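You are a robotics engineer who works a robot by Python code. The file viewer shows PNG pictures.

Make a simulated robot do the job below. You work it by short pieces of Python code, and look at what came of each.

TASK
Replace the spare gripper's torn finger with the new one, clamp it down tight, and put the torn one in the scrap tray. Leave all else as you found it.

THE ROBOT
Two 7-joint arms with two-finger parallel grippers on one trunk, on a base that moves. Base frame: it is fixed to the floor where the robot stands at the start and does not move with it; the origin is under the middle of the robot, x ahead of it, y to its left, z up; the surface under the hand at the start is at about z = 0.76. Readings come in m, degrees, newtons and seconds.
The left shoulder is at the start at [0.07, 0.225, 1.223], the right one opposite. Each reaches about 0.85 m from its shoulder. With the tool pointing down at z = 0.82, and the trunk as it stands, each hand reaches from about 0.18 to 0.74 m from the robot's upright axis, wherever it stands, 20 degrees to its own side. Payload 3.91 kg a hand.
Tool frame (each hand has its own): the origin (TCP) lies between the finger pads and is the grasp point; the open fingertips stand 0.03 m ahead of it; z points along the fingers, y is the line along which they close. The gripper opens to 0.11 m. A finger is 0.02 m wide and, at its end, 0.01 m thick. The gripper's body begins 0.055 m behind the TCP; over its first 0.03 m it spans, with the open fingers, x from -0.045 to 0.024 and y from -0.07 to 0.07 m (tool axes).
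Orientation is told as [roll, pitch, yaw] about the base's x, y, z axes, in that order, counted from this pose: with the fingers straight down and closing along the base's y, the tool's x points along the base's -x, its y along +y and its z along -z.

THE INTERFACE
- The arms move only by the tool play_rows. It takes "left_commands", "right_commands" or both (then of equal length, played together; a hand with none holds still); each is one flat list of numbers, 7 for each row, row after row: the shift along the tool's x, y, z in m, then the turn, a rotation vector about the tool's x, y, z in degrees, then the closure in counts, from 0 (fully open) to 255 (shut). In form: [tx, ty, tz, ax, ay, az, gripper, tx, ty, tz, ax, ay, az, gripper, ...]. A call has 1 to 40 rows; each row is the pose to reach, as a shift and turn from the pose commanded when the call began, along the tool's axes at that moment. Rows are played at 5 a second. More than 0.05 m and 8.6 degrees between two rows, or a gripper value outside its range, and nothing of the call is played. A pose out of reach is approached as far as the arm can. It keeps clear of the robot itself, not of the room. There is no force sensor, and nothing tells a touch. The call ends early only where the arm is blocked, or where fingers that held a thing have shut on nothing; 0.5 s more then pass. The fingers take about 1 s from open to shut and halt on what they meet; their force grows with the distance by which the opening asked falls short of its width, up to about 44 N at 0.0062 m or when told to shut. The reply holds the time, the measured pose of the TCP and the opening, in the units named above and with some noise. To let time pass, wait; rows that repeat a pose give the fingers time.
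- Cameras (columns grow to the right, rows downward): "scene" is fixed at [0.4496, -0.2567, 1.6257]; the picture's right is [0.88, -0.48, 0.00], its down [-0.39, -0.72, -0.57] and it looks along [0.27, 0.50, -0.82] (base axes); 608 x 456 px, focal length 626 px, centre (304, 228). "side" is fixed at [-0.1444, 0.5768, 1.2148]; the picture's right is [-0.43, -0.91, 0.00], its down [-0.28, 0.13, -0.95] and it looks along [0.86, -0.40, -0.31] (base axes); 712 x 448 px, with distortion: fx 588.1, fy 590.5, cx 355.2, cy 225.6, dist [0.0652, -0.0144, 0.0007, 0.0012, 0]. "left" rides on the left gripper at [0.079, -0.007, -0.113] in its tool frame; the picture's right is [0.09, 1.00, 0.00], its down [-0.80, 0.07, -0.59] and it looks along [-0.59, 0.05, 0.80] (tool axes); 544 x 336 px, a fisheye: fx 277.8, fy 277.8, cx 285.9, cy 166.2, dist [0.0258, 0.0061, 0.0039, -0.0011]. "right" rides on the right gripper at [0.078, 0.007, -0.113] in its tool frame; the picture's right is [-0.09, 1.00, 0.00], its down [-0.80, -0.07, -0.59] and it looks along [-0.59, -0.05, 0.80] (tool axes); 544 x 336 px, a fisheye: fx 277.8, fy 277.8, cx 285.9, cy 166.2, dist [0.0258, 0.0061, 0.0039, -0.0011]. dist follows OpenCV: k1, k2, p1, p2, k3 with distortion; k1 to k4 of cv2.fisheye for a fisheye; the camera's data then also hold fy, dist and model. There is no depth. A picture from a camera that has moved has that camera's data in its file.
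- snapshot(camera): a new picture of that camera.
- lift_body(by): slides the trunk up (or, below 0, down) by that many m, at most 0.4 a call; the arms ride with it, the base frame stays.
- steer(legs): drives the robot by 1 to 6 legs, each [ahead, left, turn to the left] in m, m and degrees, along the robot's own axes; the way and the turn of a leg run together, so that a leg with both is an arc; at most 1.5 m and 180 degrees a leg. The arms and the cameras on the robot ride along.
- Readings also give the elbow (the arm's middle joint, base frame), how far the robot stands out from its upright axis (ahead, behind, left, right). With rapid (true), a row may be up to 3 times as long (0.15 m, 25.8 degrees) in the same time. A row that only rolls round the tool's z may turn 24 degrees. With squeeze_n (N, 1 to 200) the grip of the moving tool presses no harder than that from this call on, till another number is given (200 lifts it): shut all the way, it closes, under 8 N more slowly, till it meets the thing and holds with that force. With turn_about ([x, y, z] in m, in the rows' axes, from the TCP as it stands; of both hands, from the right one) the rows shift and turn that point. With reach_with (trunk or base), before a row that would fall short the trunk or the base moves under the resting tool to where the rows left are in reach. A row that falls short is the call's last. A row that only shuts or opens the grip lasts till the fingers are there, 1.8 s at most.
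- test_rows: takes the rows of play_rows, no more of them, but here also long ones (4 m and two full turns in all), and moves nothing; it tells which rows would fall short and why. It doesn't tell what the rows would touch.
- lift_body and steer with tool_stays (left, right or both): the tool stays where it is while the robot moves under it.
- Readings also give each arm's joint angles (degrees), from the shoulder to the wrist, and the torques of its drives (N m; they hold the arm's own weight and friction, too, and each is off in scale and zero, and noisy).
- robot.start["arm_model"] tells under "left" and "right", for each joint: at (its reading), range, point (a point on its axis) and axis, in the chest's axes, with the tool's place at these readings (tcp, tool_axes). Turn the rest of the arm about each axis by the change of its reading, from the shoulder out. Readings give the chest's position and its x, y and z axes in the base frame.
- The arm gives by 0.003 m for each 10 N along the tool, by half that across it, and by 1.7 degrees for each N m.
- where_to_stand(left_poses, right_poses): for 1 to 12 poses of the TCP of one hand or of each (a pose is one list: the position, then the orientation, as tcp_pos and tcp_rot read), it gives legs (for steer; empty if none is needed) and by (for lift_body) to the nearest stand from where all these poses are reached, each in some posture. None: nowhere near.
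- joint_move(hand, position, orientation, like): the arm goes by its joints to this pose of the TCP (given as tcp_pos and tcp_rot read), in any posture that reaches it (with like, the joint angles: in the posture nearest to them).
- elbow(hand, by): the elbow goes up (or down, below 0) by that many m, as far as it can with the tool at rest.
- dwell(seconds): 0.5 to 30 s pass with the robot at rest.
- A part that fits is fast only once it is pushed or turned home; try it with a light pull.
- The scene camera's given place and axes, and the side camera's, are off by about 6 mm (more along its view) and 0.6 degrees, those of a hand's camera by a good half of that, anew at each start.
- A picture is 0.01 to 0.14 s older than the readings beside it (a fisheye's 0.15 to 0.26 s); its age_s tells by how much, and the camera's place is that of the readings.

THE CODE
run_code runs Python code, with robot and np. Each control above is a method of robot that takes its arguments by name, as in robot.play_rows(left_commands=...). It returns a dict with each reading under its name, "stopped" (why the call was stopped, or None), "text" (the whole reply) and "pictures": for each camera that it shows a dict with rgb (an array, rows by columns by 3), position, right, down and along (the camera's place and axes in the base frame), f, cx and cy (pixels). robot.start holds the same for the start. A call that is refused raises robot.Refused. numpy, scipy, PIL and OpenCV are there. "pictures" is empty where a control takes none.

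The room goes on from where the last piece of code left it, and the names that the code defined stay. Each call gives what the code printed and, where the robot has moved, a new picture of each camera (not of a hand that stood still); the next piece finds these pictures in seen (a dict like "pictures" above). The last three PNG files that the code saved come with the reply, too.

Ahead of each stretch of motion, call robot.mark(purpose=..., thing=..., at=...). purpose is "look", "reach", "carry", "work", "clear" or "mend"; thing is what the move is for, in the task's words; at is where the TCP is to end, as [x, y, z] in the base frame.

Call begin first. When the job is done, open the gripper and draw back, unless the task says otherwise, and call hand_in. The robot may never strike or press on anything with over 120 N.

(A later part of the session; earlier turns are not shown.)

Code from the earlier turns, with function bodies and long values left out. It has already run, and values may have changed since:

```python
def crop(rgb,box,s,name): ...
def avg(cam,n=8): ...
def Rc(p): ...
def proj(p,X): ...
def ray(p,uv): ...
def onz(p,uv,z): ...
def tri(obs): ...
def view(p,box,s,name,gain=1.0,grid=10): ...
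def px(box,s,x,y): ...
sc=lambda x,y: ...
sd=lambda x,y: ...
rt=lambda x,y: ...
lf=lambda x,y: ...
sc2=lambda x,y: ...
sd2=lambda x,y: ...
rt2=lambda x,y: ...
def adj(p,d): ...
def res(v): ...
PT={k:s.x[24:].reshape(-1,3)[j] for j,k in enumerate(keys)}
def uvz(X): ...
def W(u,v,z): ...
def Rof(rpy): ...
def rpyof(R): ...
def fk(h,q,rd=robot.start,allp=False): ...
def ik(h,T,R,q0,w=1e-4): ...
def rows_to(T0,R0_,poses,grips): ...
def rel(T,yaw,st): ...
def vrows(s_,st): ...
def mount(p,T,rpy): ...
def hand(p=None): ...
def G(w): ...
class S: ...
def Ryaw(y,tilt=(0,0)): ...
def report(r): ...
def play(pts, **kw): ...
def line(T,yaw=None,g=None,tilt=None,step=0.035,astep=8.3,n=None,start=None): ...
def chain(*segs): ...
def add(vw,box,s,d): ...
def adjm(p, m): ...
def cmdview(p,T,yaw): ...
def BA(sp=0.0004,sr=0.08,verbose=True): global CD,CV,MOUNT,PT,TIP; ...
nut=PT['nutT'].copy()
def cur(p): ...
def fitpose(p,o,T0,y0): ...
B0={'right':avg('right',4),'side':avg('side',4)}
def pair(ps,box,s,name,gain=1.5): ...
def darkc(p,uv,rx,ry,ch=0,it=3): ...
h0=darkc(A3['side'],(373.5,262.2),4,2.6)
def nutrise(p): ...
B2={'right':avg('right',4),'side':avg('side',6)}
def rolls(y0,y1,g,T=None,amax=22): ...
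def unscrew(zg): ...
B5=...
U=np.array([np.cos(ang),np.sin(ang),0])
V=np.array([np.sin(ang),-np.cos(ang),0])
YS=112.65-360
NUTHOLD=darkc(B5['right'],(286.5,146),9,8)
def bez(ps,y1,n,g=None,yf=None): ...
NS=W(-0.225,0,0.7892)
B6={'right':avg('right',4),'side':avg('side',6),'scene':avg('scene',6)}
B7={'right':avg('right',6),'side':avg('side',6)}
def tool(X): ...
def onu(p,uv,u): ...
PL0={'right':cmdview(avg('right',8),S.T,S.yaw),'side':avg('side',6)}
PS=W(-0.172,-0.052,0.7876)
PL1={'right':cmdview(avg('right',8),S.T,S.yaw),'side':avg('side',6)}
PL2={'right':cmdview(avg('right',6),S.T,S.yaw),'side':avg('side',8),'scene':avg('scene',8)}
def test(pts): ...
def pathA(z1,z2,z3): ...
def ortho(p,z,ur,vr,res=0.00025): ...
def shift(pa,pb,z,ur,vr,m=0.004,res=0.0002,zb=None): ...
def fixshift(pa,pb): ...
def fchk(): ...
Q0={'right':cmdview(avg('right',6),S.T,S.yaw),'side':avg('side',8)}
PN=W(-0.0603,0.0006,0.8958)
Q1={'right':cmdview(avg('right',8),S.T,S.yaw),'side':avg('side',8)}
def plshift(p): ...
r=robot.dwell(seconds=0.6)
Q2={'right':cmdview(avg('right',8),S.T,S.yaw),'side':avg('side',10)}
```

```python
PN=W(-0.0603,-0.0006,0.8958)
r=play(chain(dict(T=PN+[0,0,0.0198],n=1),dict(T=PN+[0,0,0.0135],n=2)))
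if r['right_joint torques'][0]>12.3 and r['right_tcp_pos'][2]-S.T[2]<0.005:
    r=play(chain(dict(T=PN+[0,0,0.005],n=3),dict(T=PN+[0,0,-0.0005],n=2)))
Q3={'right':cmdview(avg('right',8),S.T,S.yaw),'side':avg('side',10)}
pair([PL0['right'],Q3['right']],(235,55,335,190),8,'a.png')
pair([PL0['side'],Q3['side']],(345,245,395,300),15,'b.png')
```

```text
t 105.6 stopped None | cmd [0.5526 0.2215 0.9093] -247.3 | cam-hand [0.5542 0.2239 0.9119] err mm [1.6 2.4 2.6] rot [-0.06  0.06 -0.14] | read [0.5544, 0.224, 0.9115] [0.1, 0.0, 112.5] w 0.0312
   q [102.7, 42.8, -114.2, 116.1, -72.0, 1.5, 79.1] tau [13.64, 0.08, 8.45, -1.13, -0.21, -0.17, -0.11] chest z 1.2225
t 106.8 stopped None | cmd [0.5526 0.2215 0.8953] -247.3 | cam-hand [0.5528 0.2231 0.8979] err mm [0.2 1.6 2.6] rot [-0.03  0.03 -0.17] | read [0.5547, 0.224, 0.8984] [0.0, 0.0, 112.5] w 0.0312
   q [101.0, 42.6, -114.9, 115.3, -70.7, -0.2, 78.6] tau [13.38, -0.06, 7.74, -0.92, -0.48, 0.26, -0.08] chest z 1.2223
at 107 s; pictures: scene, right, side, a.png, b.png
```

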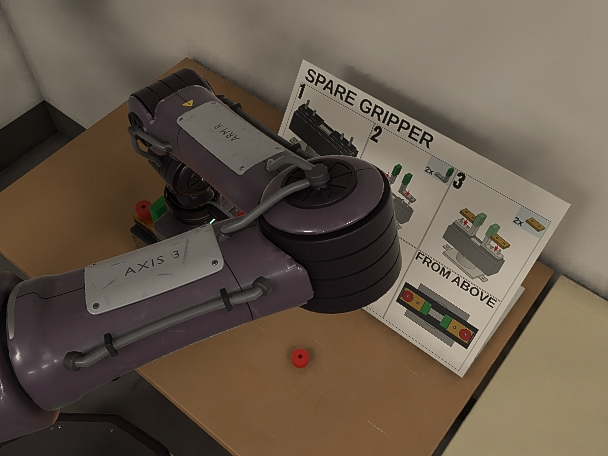

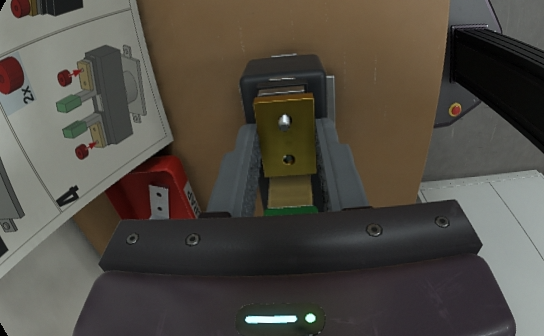

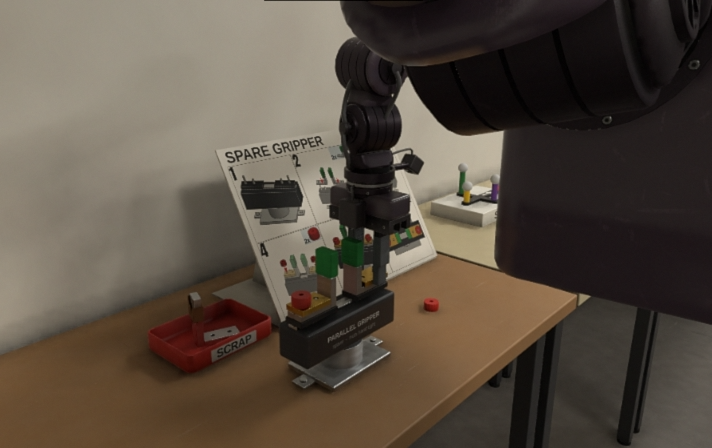

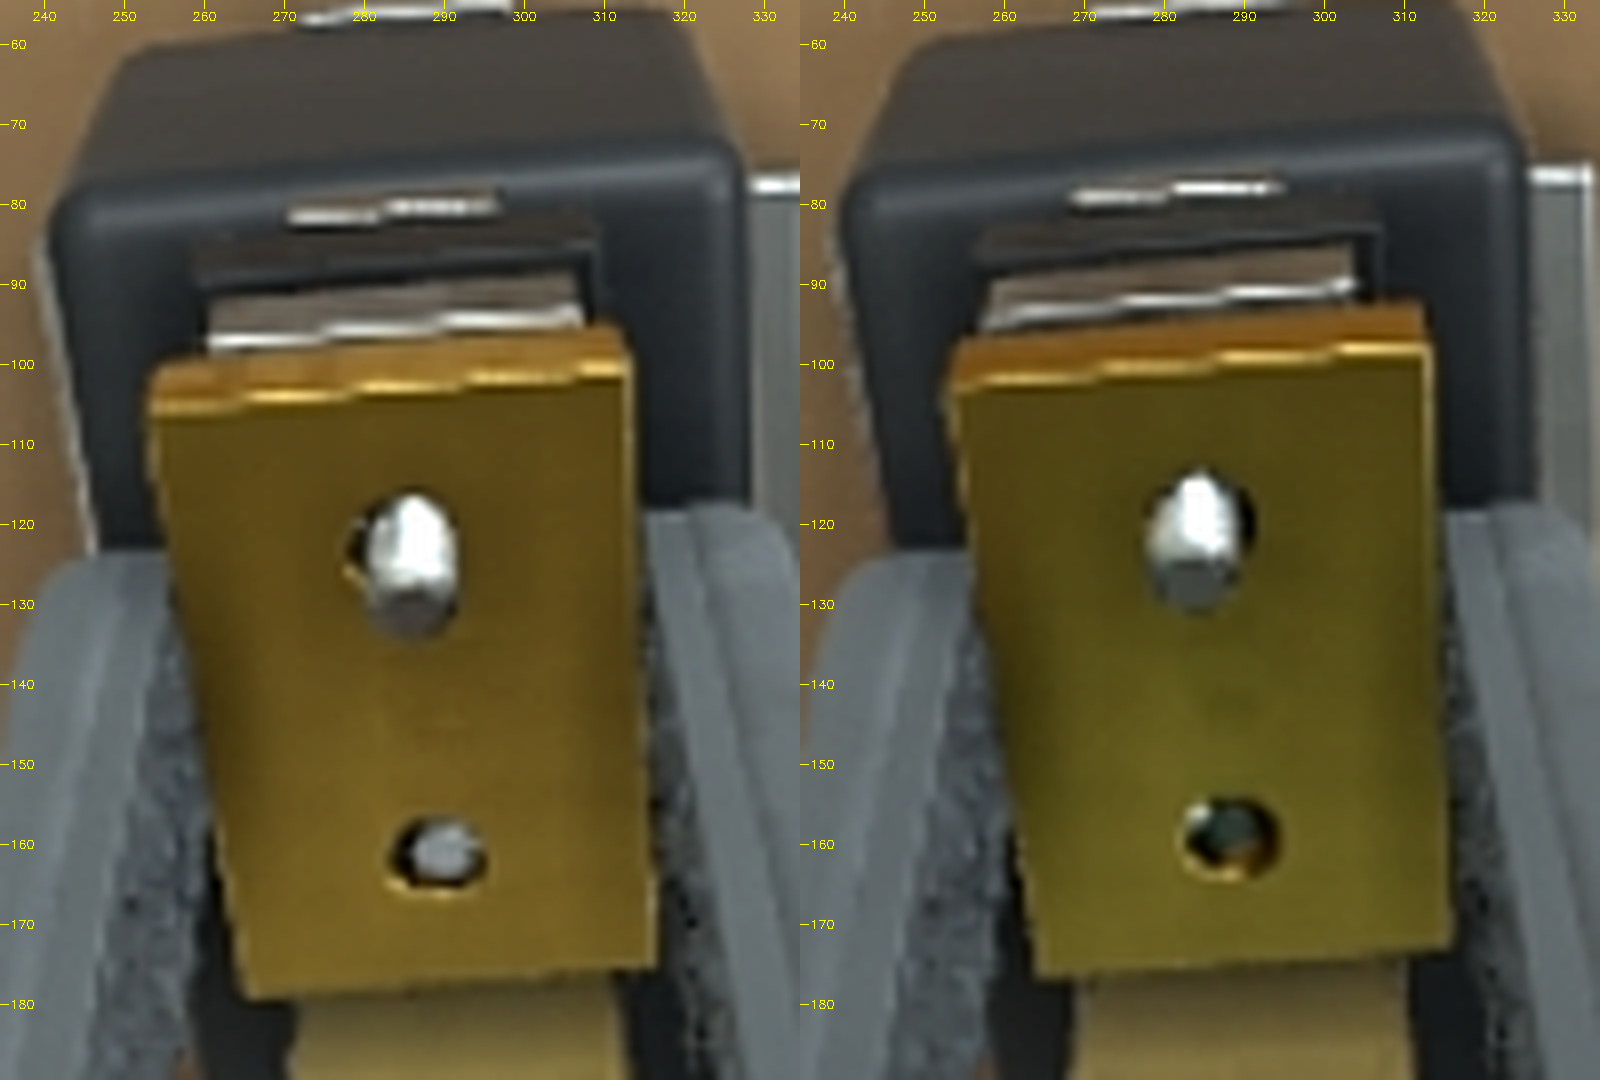

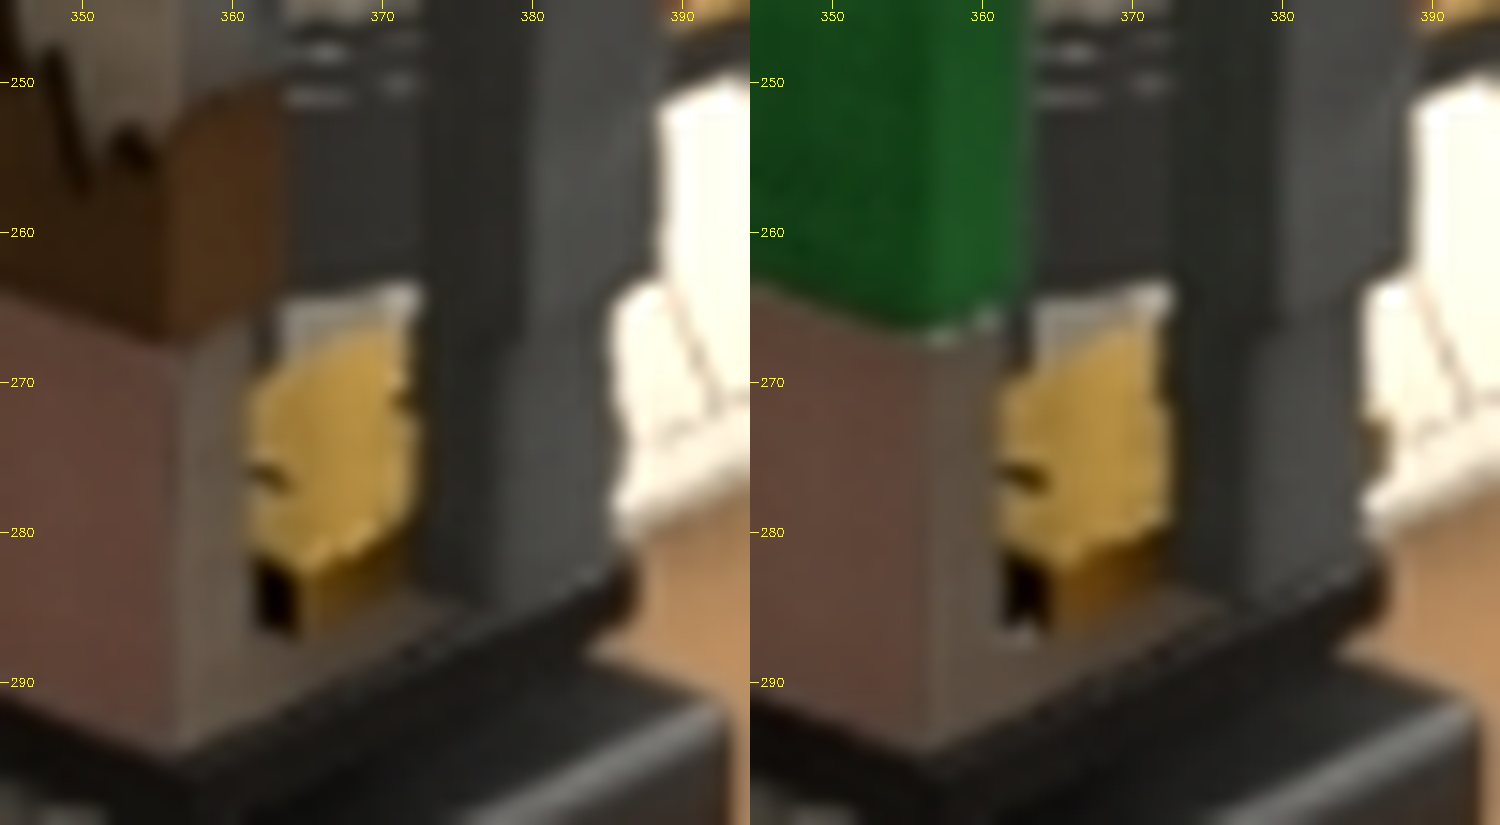

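```python
robot.mark(purpose='work',thing='clamp plate: press home',at=list(map(float,PN+[0,0,-0.0025])))
play(line(PN+[0,0,-0.0025],n=1))
robot.mark(purpose='clear',thing='clamp plate',at=list(map(float,W(-0.064,0,0.922))))
play(chain(dict(T=S.T,g=G(0.042),n=1),dict(T=W(-0.064,0,0.922),n=1)))
NP=NS+np.array([0.0005,-0.0015,0.0])
robot.mark(purpose='reach',thing='thumb nut',at=list(map(float,NP)))
r=play(chain(dict(T=W(-0.09,0,0.93),yaw=-239,n=1),dict(T=W(-0.15,0,0.925),yaw=-206,n=4),dict(T=W(-0.205,0,0.88),yaw=-164,n=5),dict(T=NP+[0,0,0.035],yaw=-122,n=5),dict(T=NP+[0,0,0.0205],yaw=-114,n=1),dict(T=NP+[0,0,0.02],yaw=-113.8,n=1)))
M0={'right':cmdview(avg('right',6),S.T,S.yaw),'side':avg('side',10),'scene':avg('scene',8)}
c=cur(M0['right']); pr=proj(c,[NP[0],NP[1],0.7715])[0]; h=darkc(M0['right'],pr,9,8,it=6); print(pr,h,tool(onz(c,h,0.7715)))
pair([B6['side'],M0['side']],(345,245,395,300),15,'b.png')
pair([B6['scene'],M0['scene']],(165,205,245,290),9,'c.png')
```

```text
t 107.3 stopped None | cmd [0.5526 0.2215 0.8933] -247.3 | cam-hand [0.5529 0.2231 0.8978] err mm [0.3 1.6 4.5] rot [-0.    0.11 -0.12] | read [0.5547, 0.2239, 0.8984] [0.0, -0.1, 112.5] w 0.0312
   q [100.9, 42.7, -114.9, 115.2, -70.6, -0.1, 78.3] tau [11.87, 0.44, 6.63, -1.24, -0.6, 0.0, -0.12] chest z 1.2224
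t 108.7 stopped None | cmd [0.5546 0.2184 0.922 ] -247.3 | cam-hand [0.5567 0.2182 0.9224] err mm [ 2.1 -0.1  0.4] rot [-0.01  0.23 -0.16] | read [0.5579, 0.2177, 0.9234] [0.1, -0.1, 112.5] w 0.0426
   q [103.7, 44.6, -113.1, 116.8, -73.6, 2.7, 78.2] tau [13.04, -0.99, 8.36, -1.66, -0.16, -0.04, -0.05] chest z 1.2225
t 112.5 stopped None | cmd [0.6171 0.0683 0.8092] -113.8 | cam-hand [0.6177 0.0677 0.8098] err mm [ 0.6 -0.6  0.6] rot [-0.11  0.07  0.13] | read [0.6182, 0.0676, 0.8113] [-0.2, -0.1, -113.6] w 0.0426
   q [91.0, 68.0, -121.0, 108.7, -61.1, -8.9, -87.9] tau [11.27, 0.53, 7.65, 0.19, -0.15, -0.11, -0.02] chest z 1.2226
[286.41590447 129.22654366] [286.6807764  126.67715758] [0.0017 0.0003 0.0377]
at 112 s; pictures: scene, right, side, b.png, c.png
```

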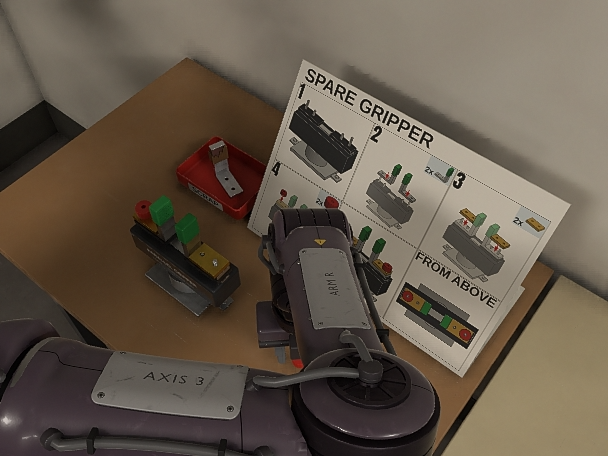

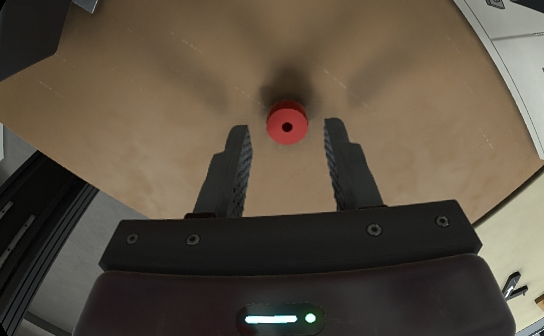

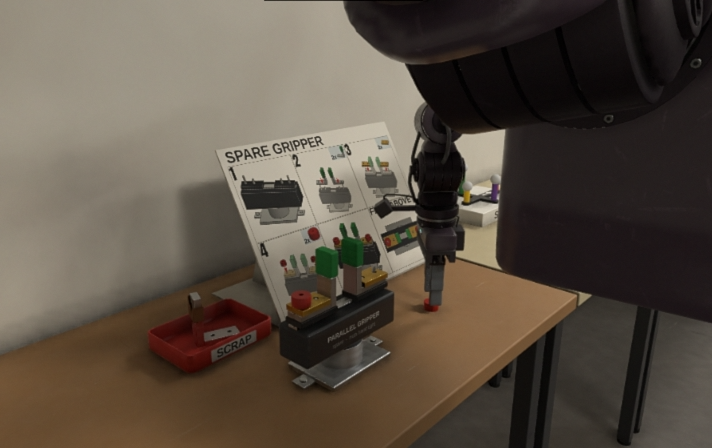

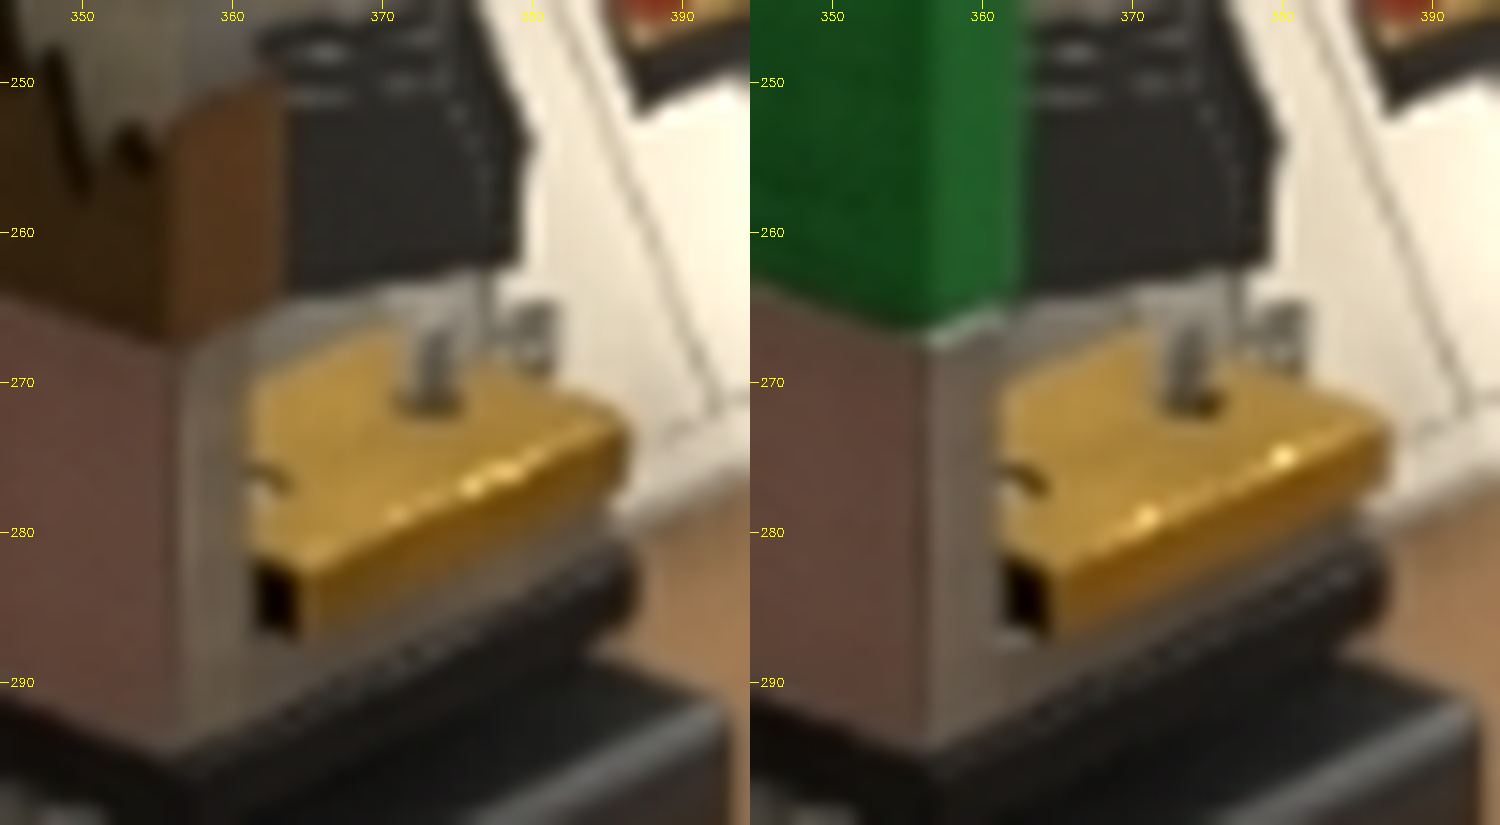

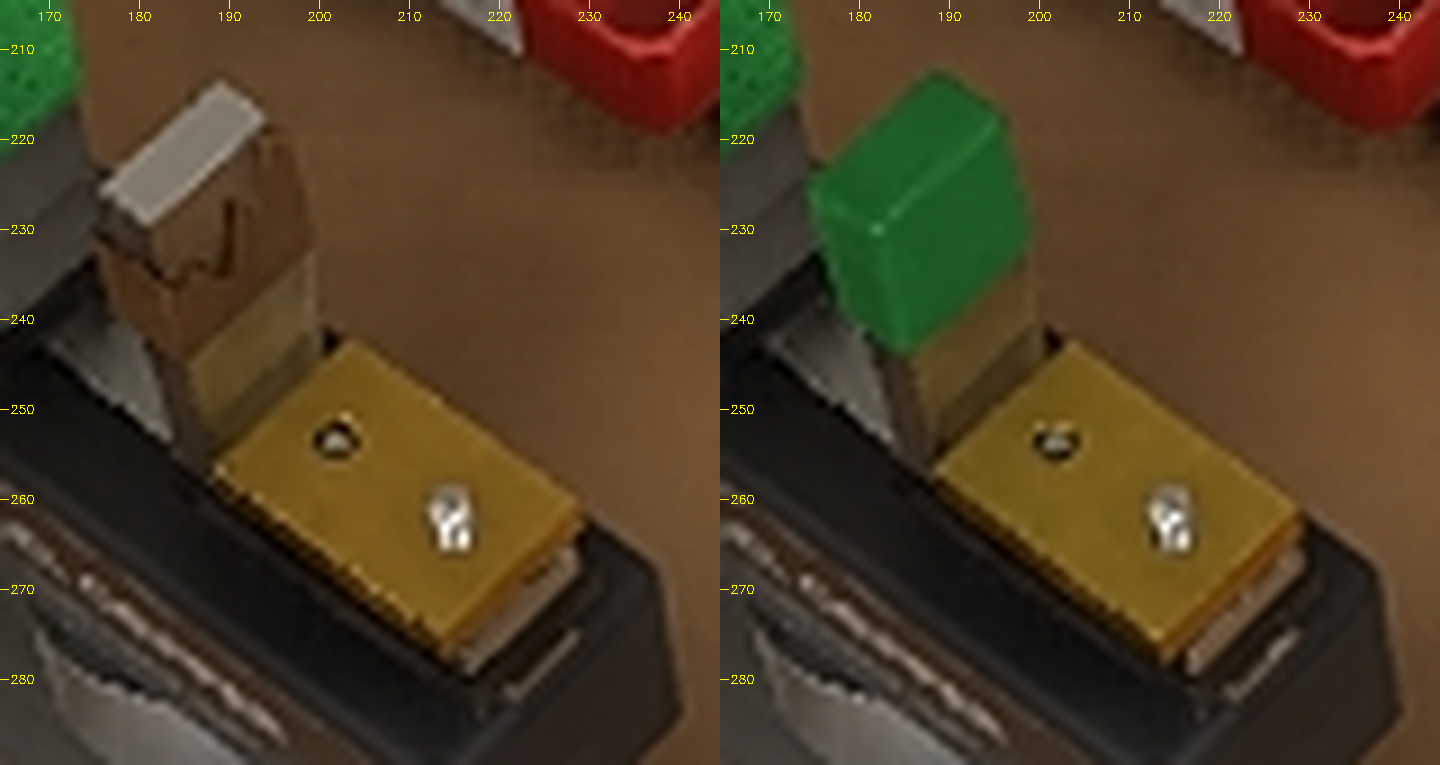

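```python
NP=NP+Ryaw(S.yaw)@np.array([0.0019,0.0001,0]); NP[2]=0.7900
r=play(chain(dict(T=NP+[0,0,0.004],n=1),dict(T=NP,n=1),dict(T=NP,g=255,n=1)))
M1={'right':cmdview(avg('right',6),S.T,S.yaw)}
print(darkc(M1['right'],NUTHOLD,9,8)-NUTHOLD)
pair([B5['right'],M1['right']],(245,95,335,175),8,'a.png',1.5)
```

```text
t 114.0 stopped None | cmd [0.6179 0.07   0.79  ] -113.8 | cam-hand [0.6198 0.0707 0.7911] err mm [1.9 0.7 1.1] rot [-0.    0.01 -0.  ] | read [0.6199, 0.0715, 0.7925] [-0.1, 0.0, -113.7] w 0.024
   q [88.3, 66.0, -121.4, 106.2, -58.1, -9.4, -88.5] tau [10.5, 0.03, 7.42, -0.03, -0.2, 0.04, -0.03] chest z 1.2226
[0.05107966 1.18481832]
at 114 s; pictures: scene, right, side, a.png
```

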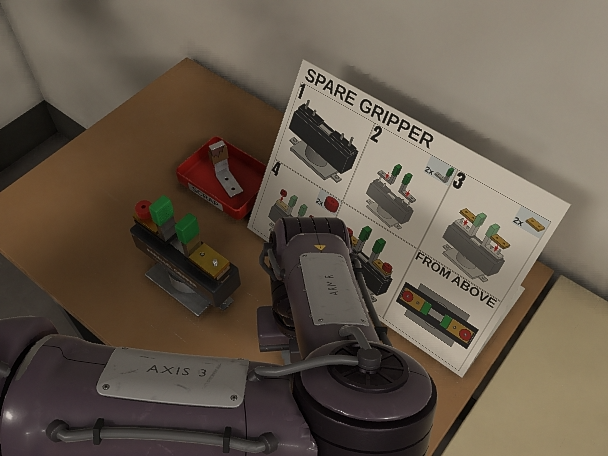

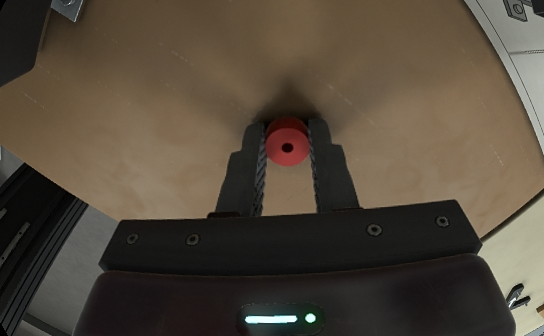

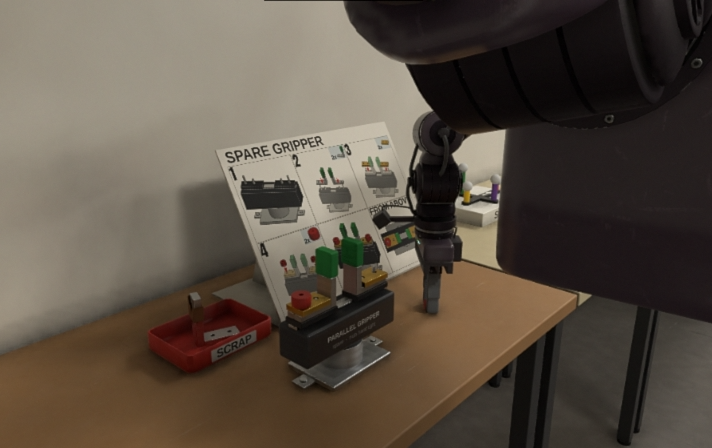

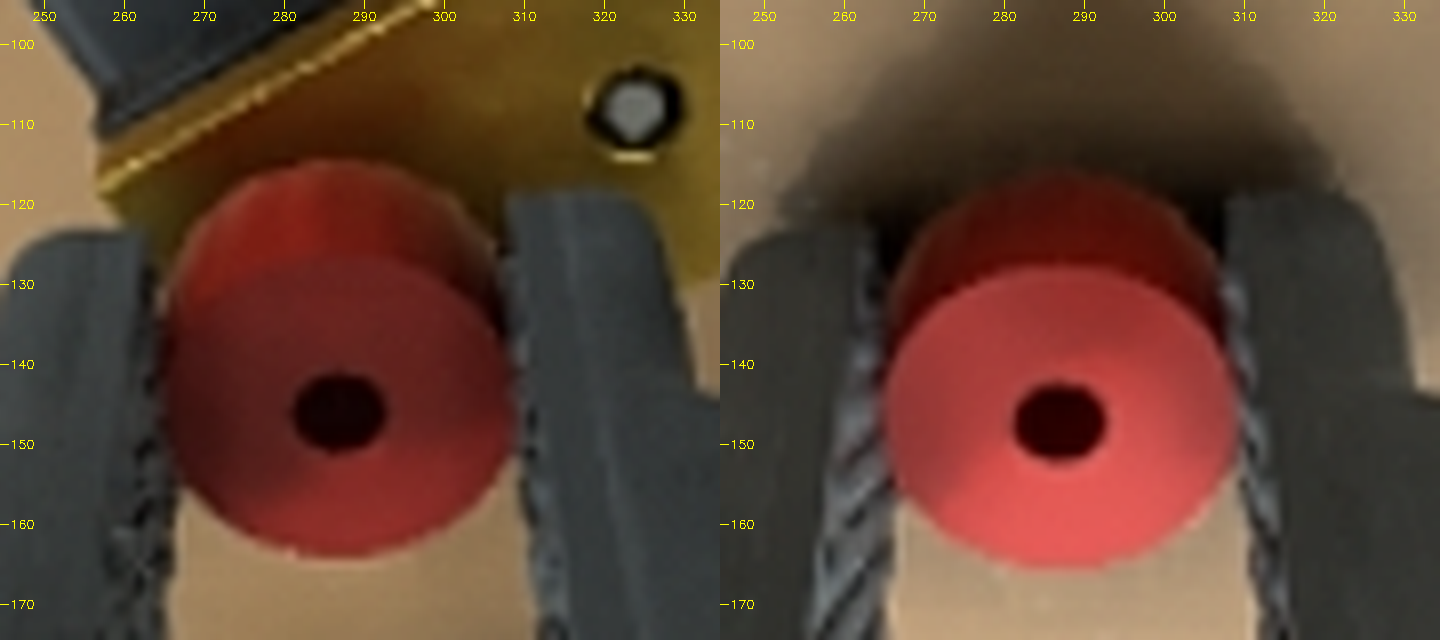

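```python
NT=np.array([nut[0]-0.0006,nut[1],0.918])
robot.mark(purpose='carry',thing='thumb nut',at=[float(NT[0]),float(NT[1]),0.909])
r=play(chain(dict(T=NP+[0,0,0.025],yaw=-108,n=1),dict(T=W(-0.21,0,0.875),yaw=-83,n=3),dict(T=W(-0.16,0,0.925),yaw=-57.5,n=3),dict(T=W(-0.10,0,0.934),yaw=-23.5,n=4),dict(T=W(-0.075,0,0.923),yaw=-6.5,n=2),dict(T=NT+[0,0,0.0005],yaw=-4,n=1),dict(T=NT,n=1)))
r=robot.dwell(seconds=0.5); report(r)
M2={'right':cmdview(avg('right',8),S.T,S.yaw),'side':avg('side',10)}
c=cur(M2['right']); hn=darkc(M2['right'],NUTHOLD,9,8); print('nut in hand',hn-NUTHOLD,uvz(onz(c,hn,S.T[2]-0.0183)))
print('pin pred',proj(c,PT['pinT']),'side',darkc(M2['side'],(373.5,254.3),4,2.6)-h0)
B1c=cmdview(B2['right'],[nut[0],nut[1],0.907],-6)
for z,ur,vr in [(0.848,(-0.1,-0.07),(-0.034,-0.02)),(0.764,(-0.068,-0.04),(-0.052,-0.036))]:
    print(shift(B1c,M2['right'],z,ur,vr))
pair([B2['right'],M2['right']],(235,70,345,175),7,'a.png',1.5)
pair([B5['side'],M2['side']],(350,240,400,290),15,'b.png')
```

```text
t 117.2 stopped None | cmd [0.5571 0.2107 0.918 ] -4.0 | cam-hand [0.5571 0.2129 0.919 ] err mm [-0.   2.3  1. ] rot [-0.09  0.12 -0.33] | read [0.56, 0.2117, 0.9196] [0.0, 0.0, -4.2] w 0.024
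   q [107.6, 44.0, -118.6, 117.6, -69.9, 3.7, -164.5] tau [13.48, -0.38, 8.15, -1.4, -0.1, -0.14, -0.01] chest z 1.2224
t 117.7 stopped None | cmd [0.5571 0.2107 0.918 ] -4.0 | cam-hand [0.5584 0.2129 0.9198] err mm [1.3 2.3 1.8] rot [-0.08  0.07  0.09] | read [0.5598, 0.2119, 0.9201] [-0.1, 0.1, -3.9] w 0.024
   q [107.7, 43.9, -118.6, 117.6, -70.0, 3.8, -164.8] tau [13.87, -1.03, 8.48, -1.85, -0.26, -0.01, -0.06] chest z 1.2224
nut in hand [0.0474634  1.21794312] [-7.230e-02  3.000e-04  8.997e-01]
pin pred [[323.02749441 105.44673154]] side [-0.57114618 -7.96755842]
[-1.14 -0.23  0.97]
[-1.32 -0.33  0.96]
at 118 s; pictures: scene, right, side, a.png, b.png
```

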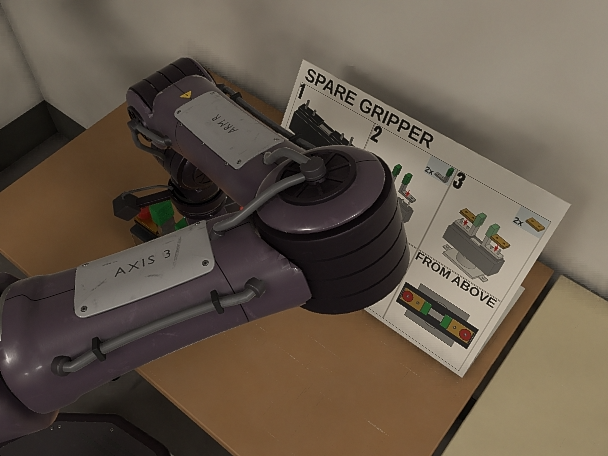

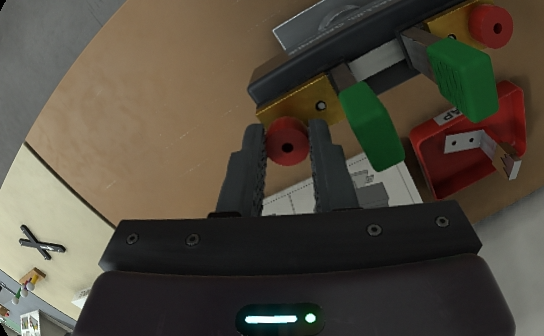

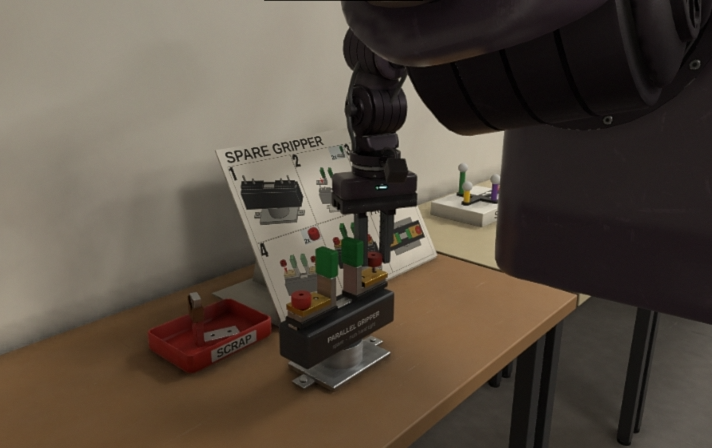

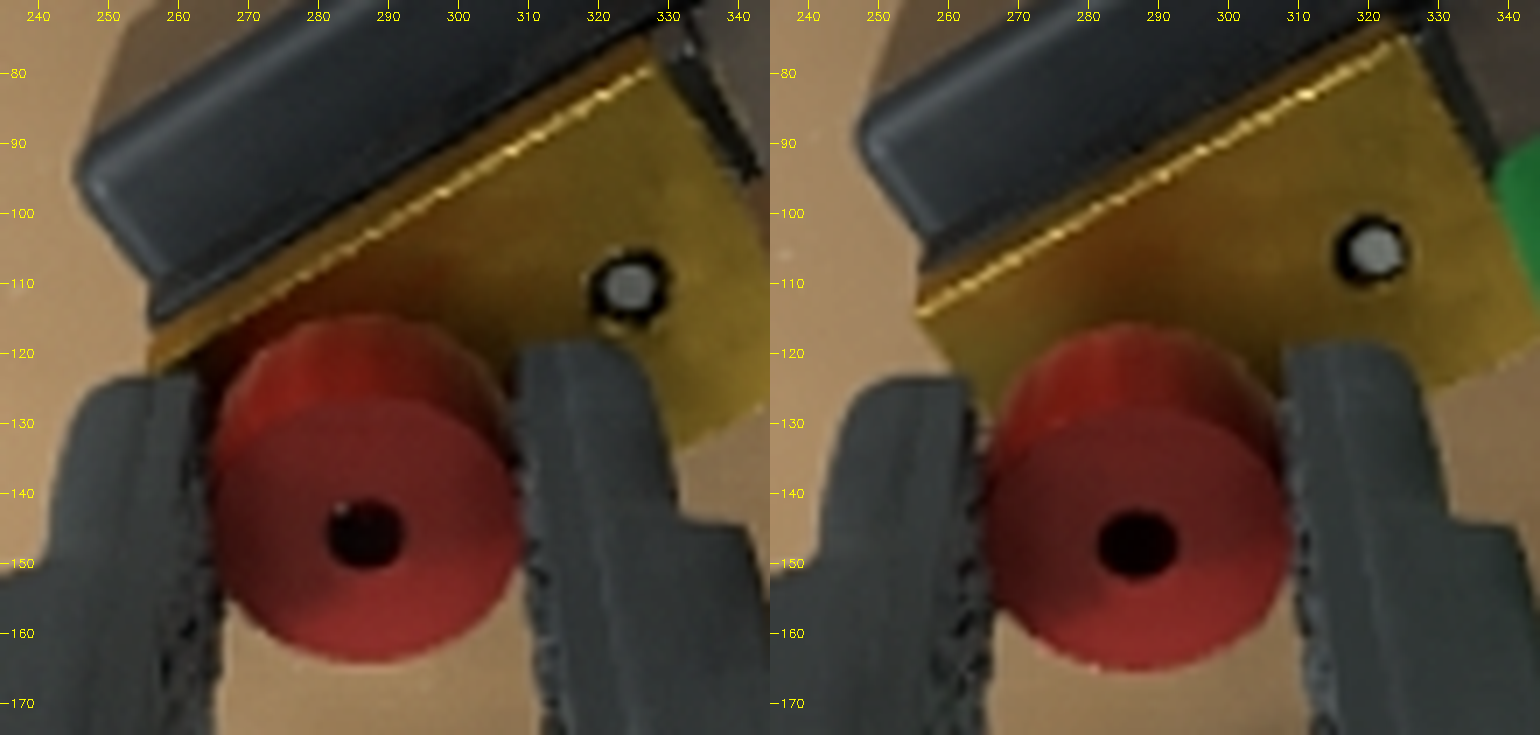

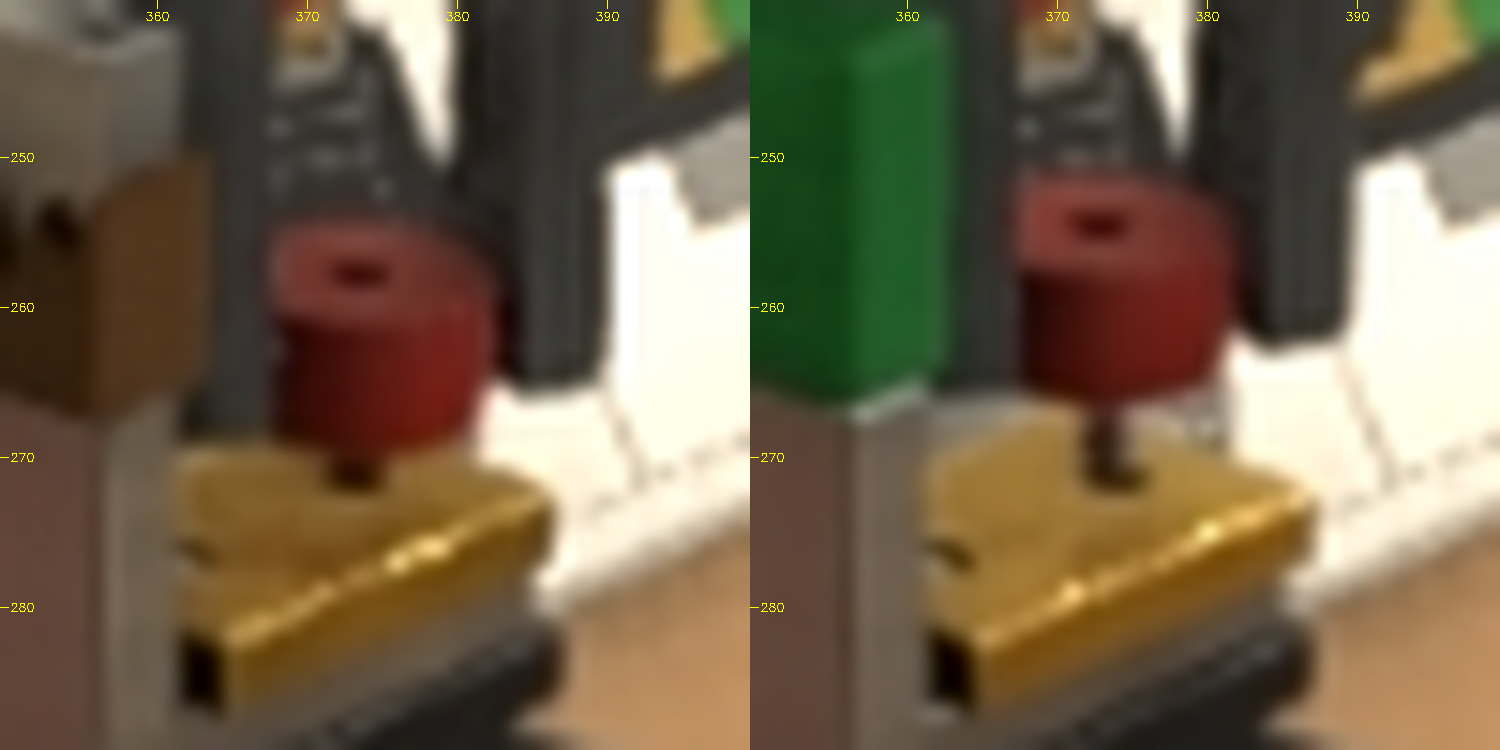

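```python
NT=NT-0.0011*U-0.00035*V
r=play(chain(dict(T=[NT[0],NT[1],0.916],n=1),dict(T=[NT[0],NT[1],0.9075],n=3)))
M3={'right':cmdview(avg('right',6),S.T,S.yaw),'side':avg('side',10)}
print(nutrise(M3['side']),darkc(M3['right'],NUTHOLD,9,8)-NUTHOLD)
pair([M2['side'],M3['side']],(350,240,400,290),15,'b.png')
```

```text
t 119.0 stopped None | cmd [0.5572 0.2095 0.9075] -4.0 | cam-hand [0.5568 0.2115 0.9108] err mm [-0.4  2.   3.3] rot [-0.12  0.17  0.05] | read [0.5583, 0.2111, 0.9121] [0.0, 0.2, -3.8] w 0.0239
   q [107.7, 43.6, -120.5, 117.3, -68.1, 3.3, -165.2] tau [11.11, -0.55, 6.15, -1.79, -0.51, -0.42, -0.02] chest z 1.2225
(np.float64(4.03), array([ 0.66, -2.58])) [0.07505467 1.09852401]
at 119 s; pictures: scene, right, side, b.png
```

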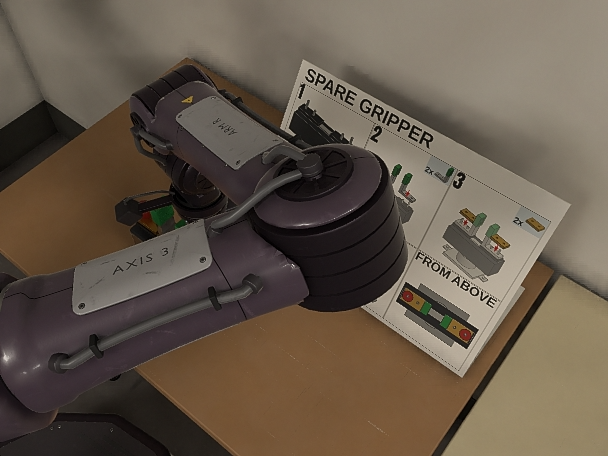

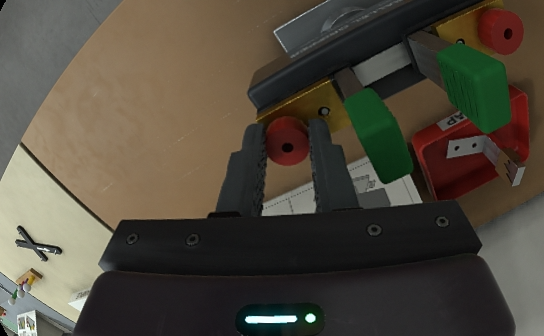

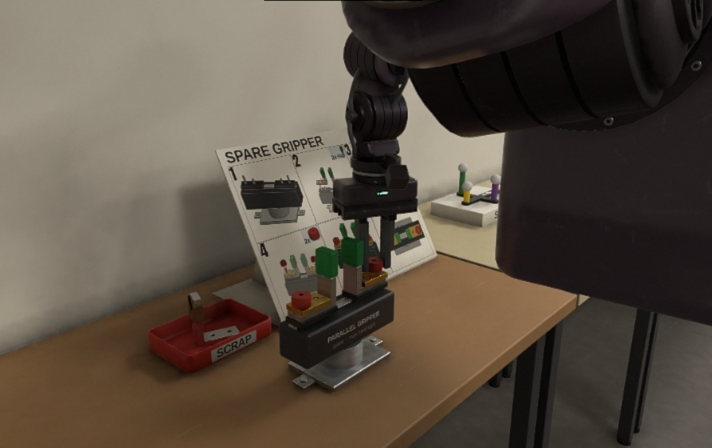

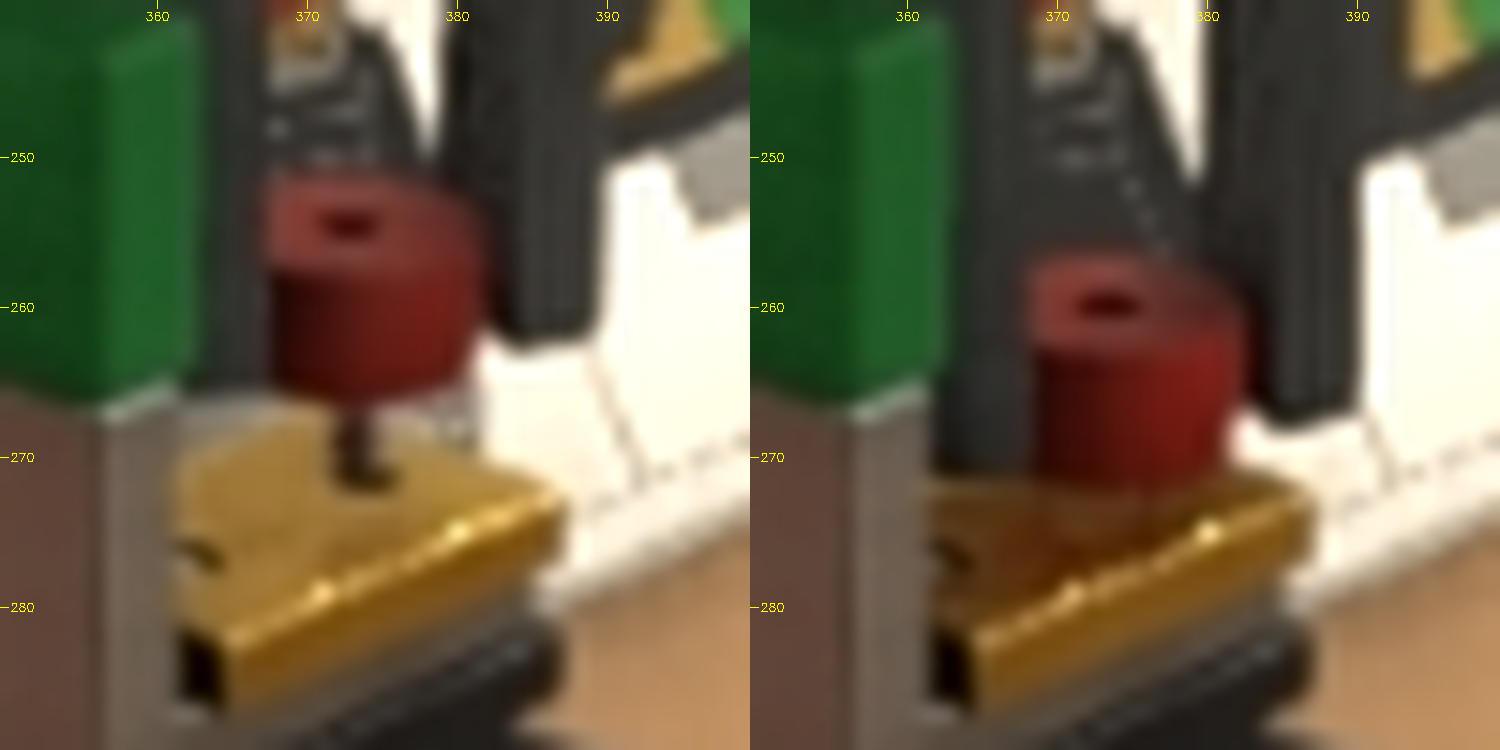

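```python
NX=np.array([nut[0]-0.0002,nut[1]-0.0005])
robot.mark(purpose='work',thing='thumb nut: screw down tight',at=[float(NX[0]),float(NX[1]),0.906])
T=np.array([NX[0],NX[1],0.907])
r=play([(T,-11,255,S.tilt)]+rolls(-11,-334,255,T))
M4={'right':cmdview(avg('right',6),S.T,S.yaw),'side':avg('side',10)}
print(darkc(M4['right'],NUTHOLD,9,8)-NUTHOLD)
pair([B0['side'],M3['side'],M4['side']],(355,245,395,285),13,'b.png')
```

```text
t 122.8 stopped None | cmd [0.5575 0.2102 0.907 ] -334.0 | cam-hand [0.558  0.2115 0.9098] err mm [0.5 1.4 2.8] rot [ 0.02  0.22 -0.16] | read [0.5584, 0.2105, 0.9117] [0.1, 0.2, 26.1] w 0.0239
   q [98.3, 46.5, -109.4, 116.2, -75.4, -0.6, 162.7] tau [11.92, -1.01, 7.86, -1.39, -0.04, -0.13, -0.01] chest z 1.223
[-0.09270516  1.37635552]
at 123 s; pictures: scene, right, side, b.png
```

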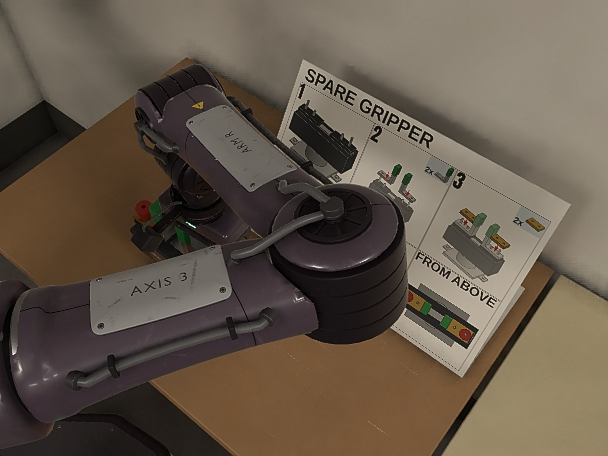

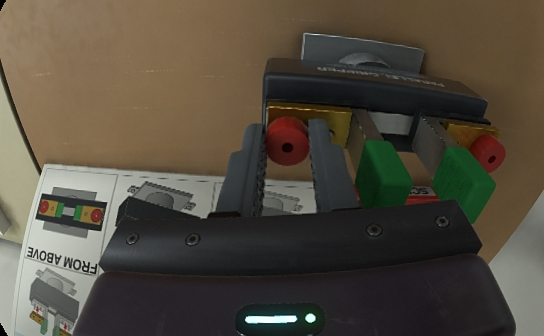

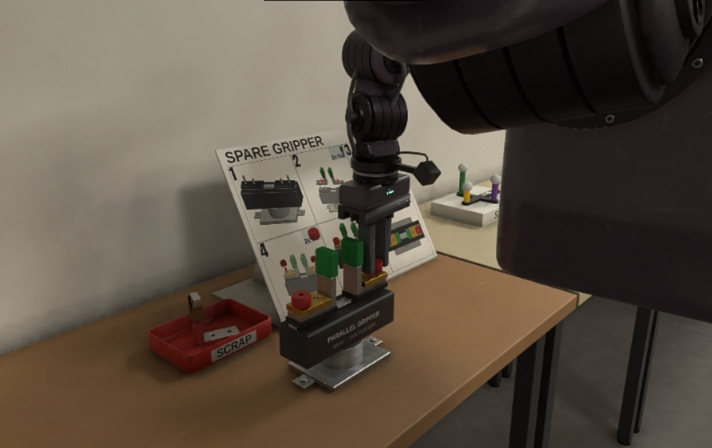

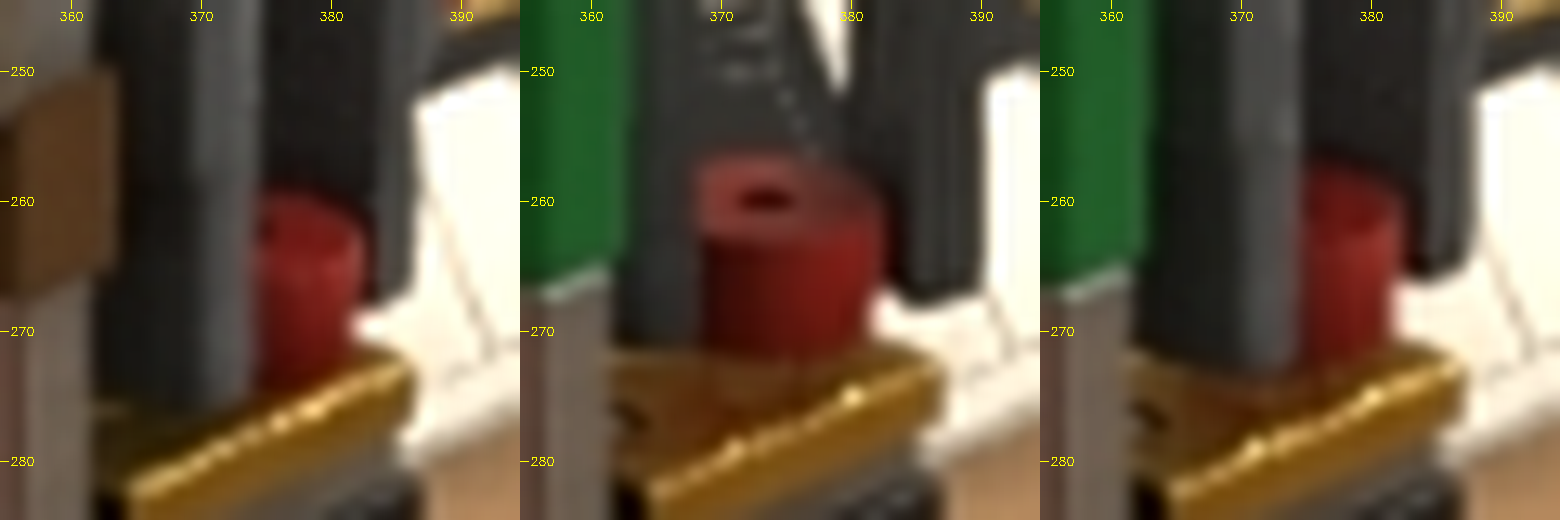

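```python
def rewind(zg,y=-4):
    T=np.array([NX[0],NX[1],zg])
    play([(S.T,S.yaw,G(0.034),S.tilt),(T,S.yaw+8,G(0.034),S.tilt)]+rolls(S.yaw+16,y,G(0.034),T)+[(T,y,255,S.tilt)])
    B={'right':cmdview(avg('right',4),S.T,S.yaw),'side':avg('side',10)}; print('rise',nutrise(B['side']),darkc(B['right'],NUTHOLD,9,8)-NUTHOLD); return B
M5=rewind(0.9065)
pair([M3['side'],M5['side']],(350,240,400,290),15,'b.png')
```

```text
t 127.7 stopped None | cmd [0.5575 0.2102 0.9065] -4 | cam-hand [0.5585 0.2124 0.9071] err mm [1.  2.2 0.6] rot [-0.29  0.    0.01] | read [0.5606, 0.2113, 0.9072] [-0.2, 0.0, -3.8] w 0.0239
   q [113.4, 40.0, -128.8, 117.6, -61.7, 5.5, -163.1] tau [13.39, -1.43, 8.13, -2.16, 0.11, -0.21, -0.02] chest z 1.2231
rise (np.float64(3.02), array([ 0.  , -1.94])) [-0.10500158  2.41118227]
at 128 s; pictures: scene, right, side, b.png
```

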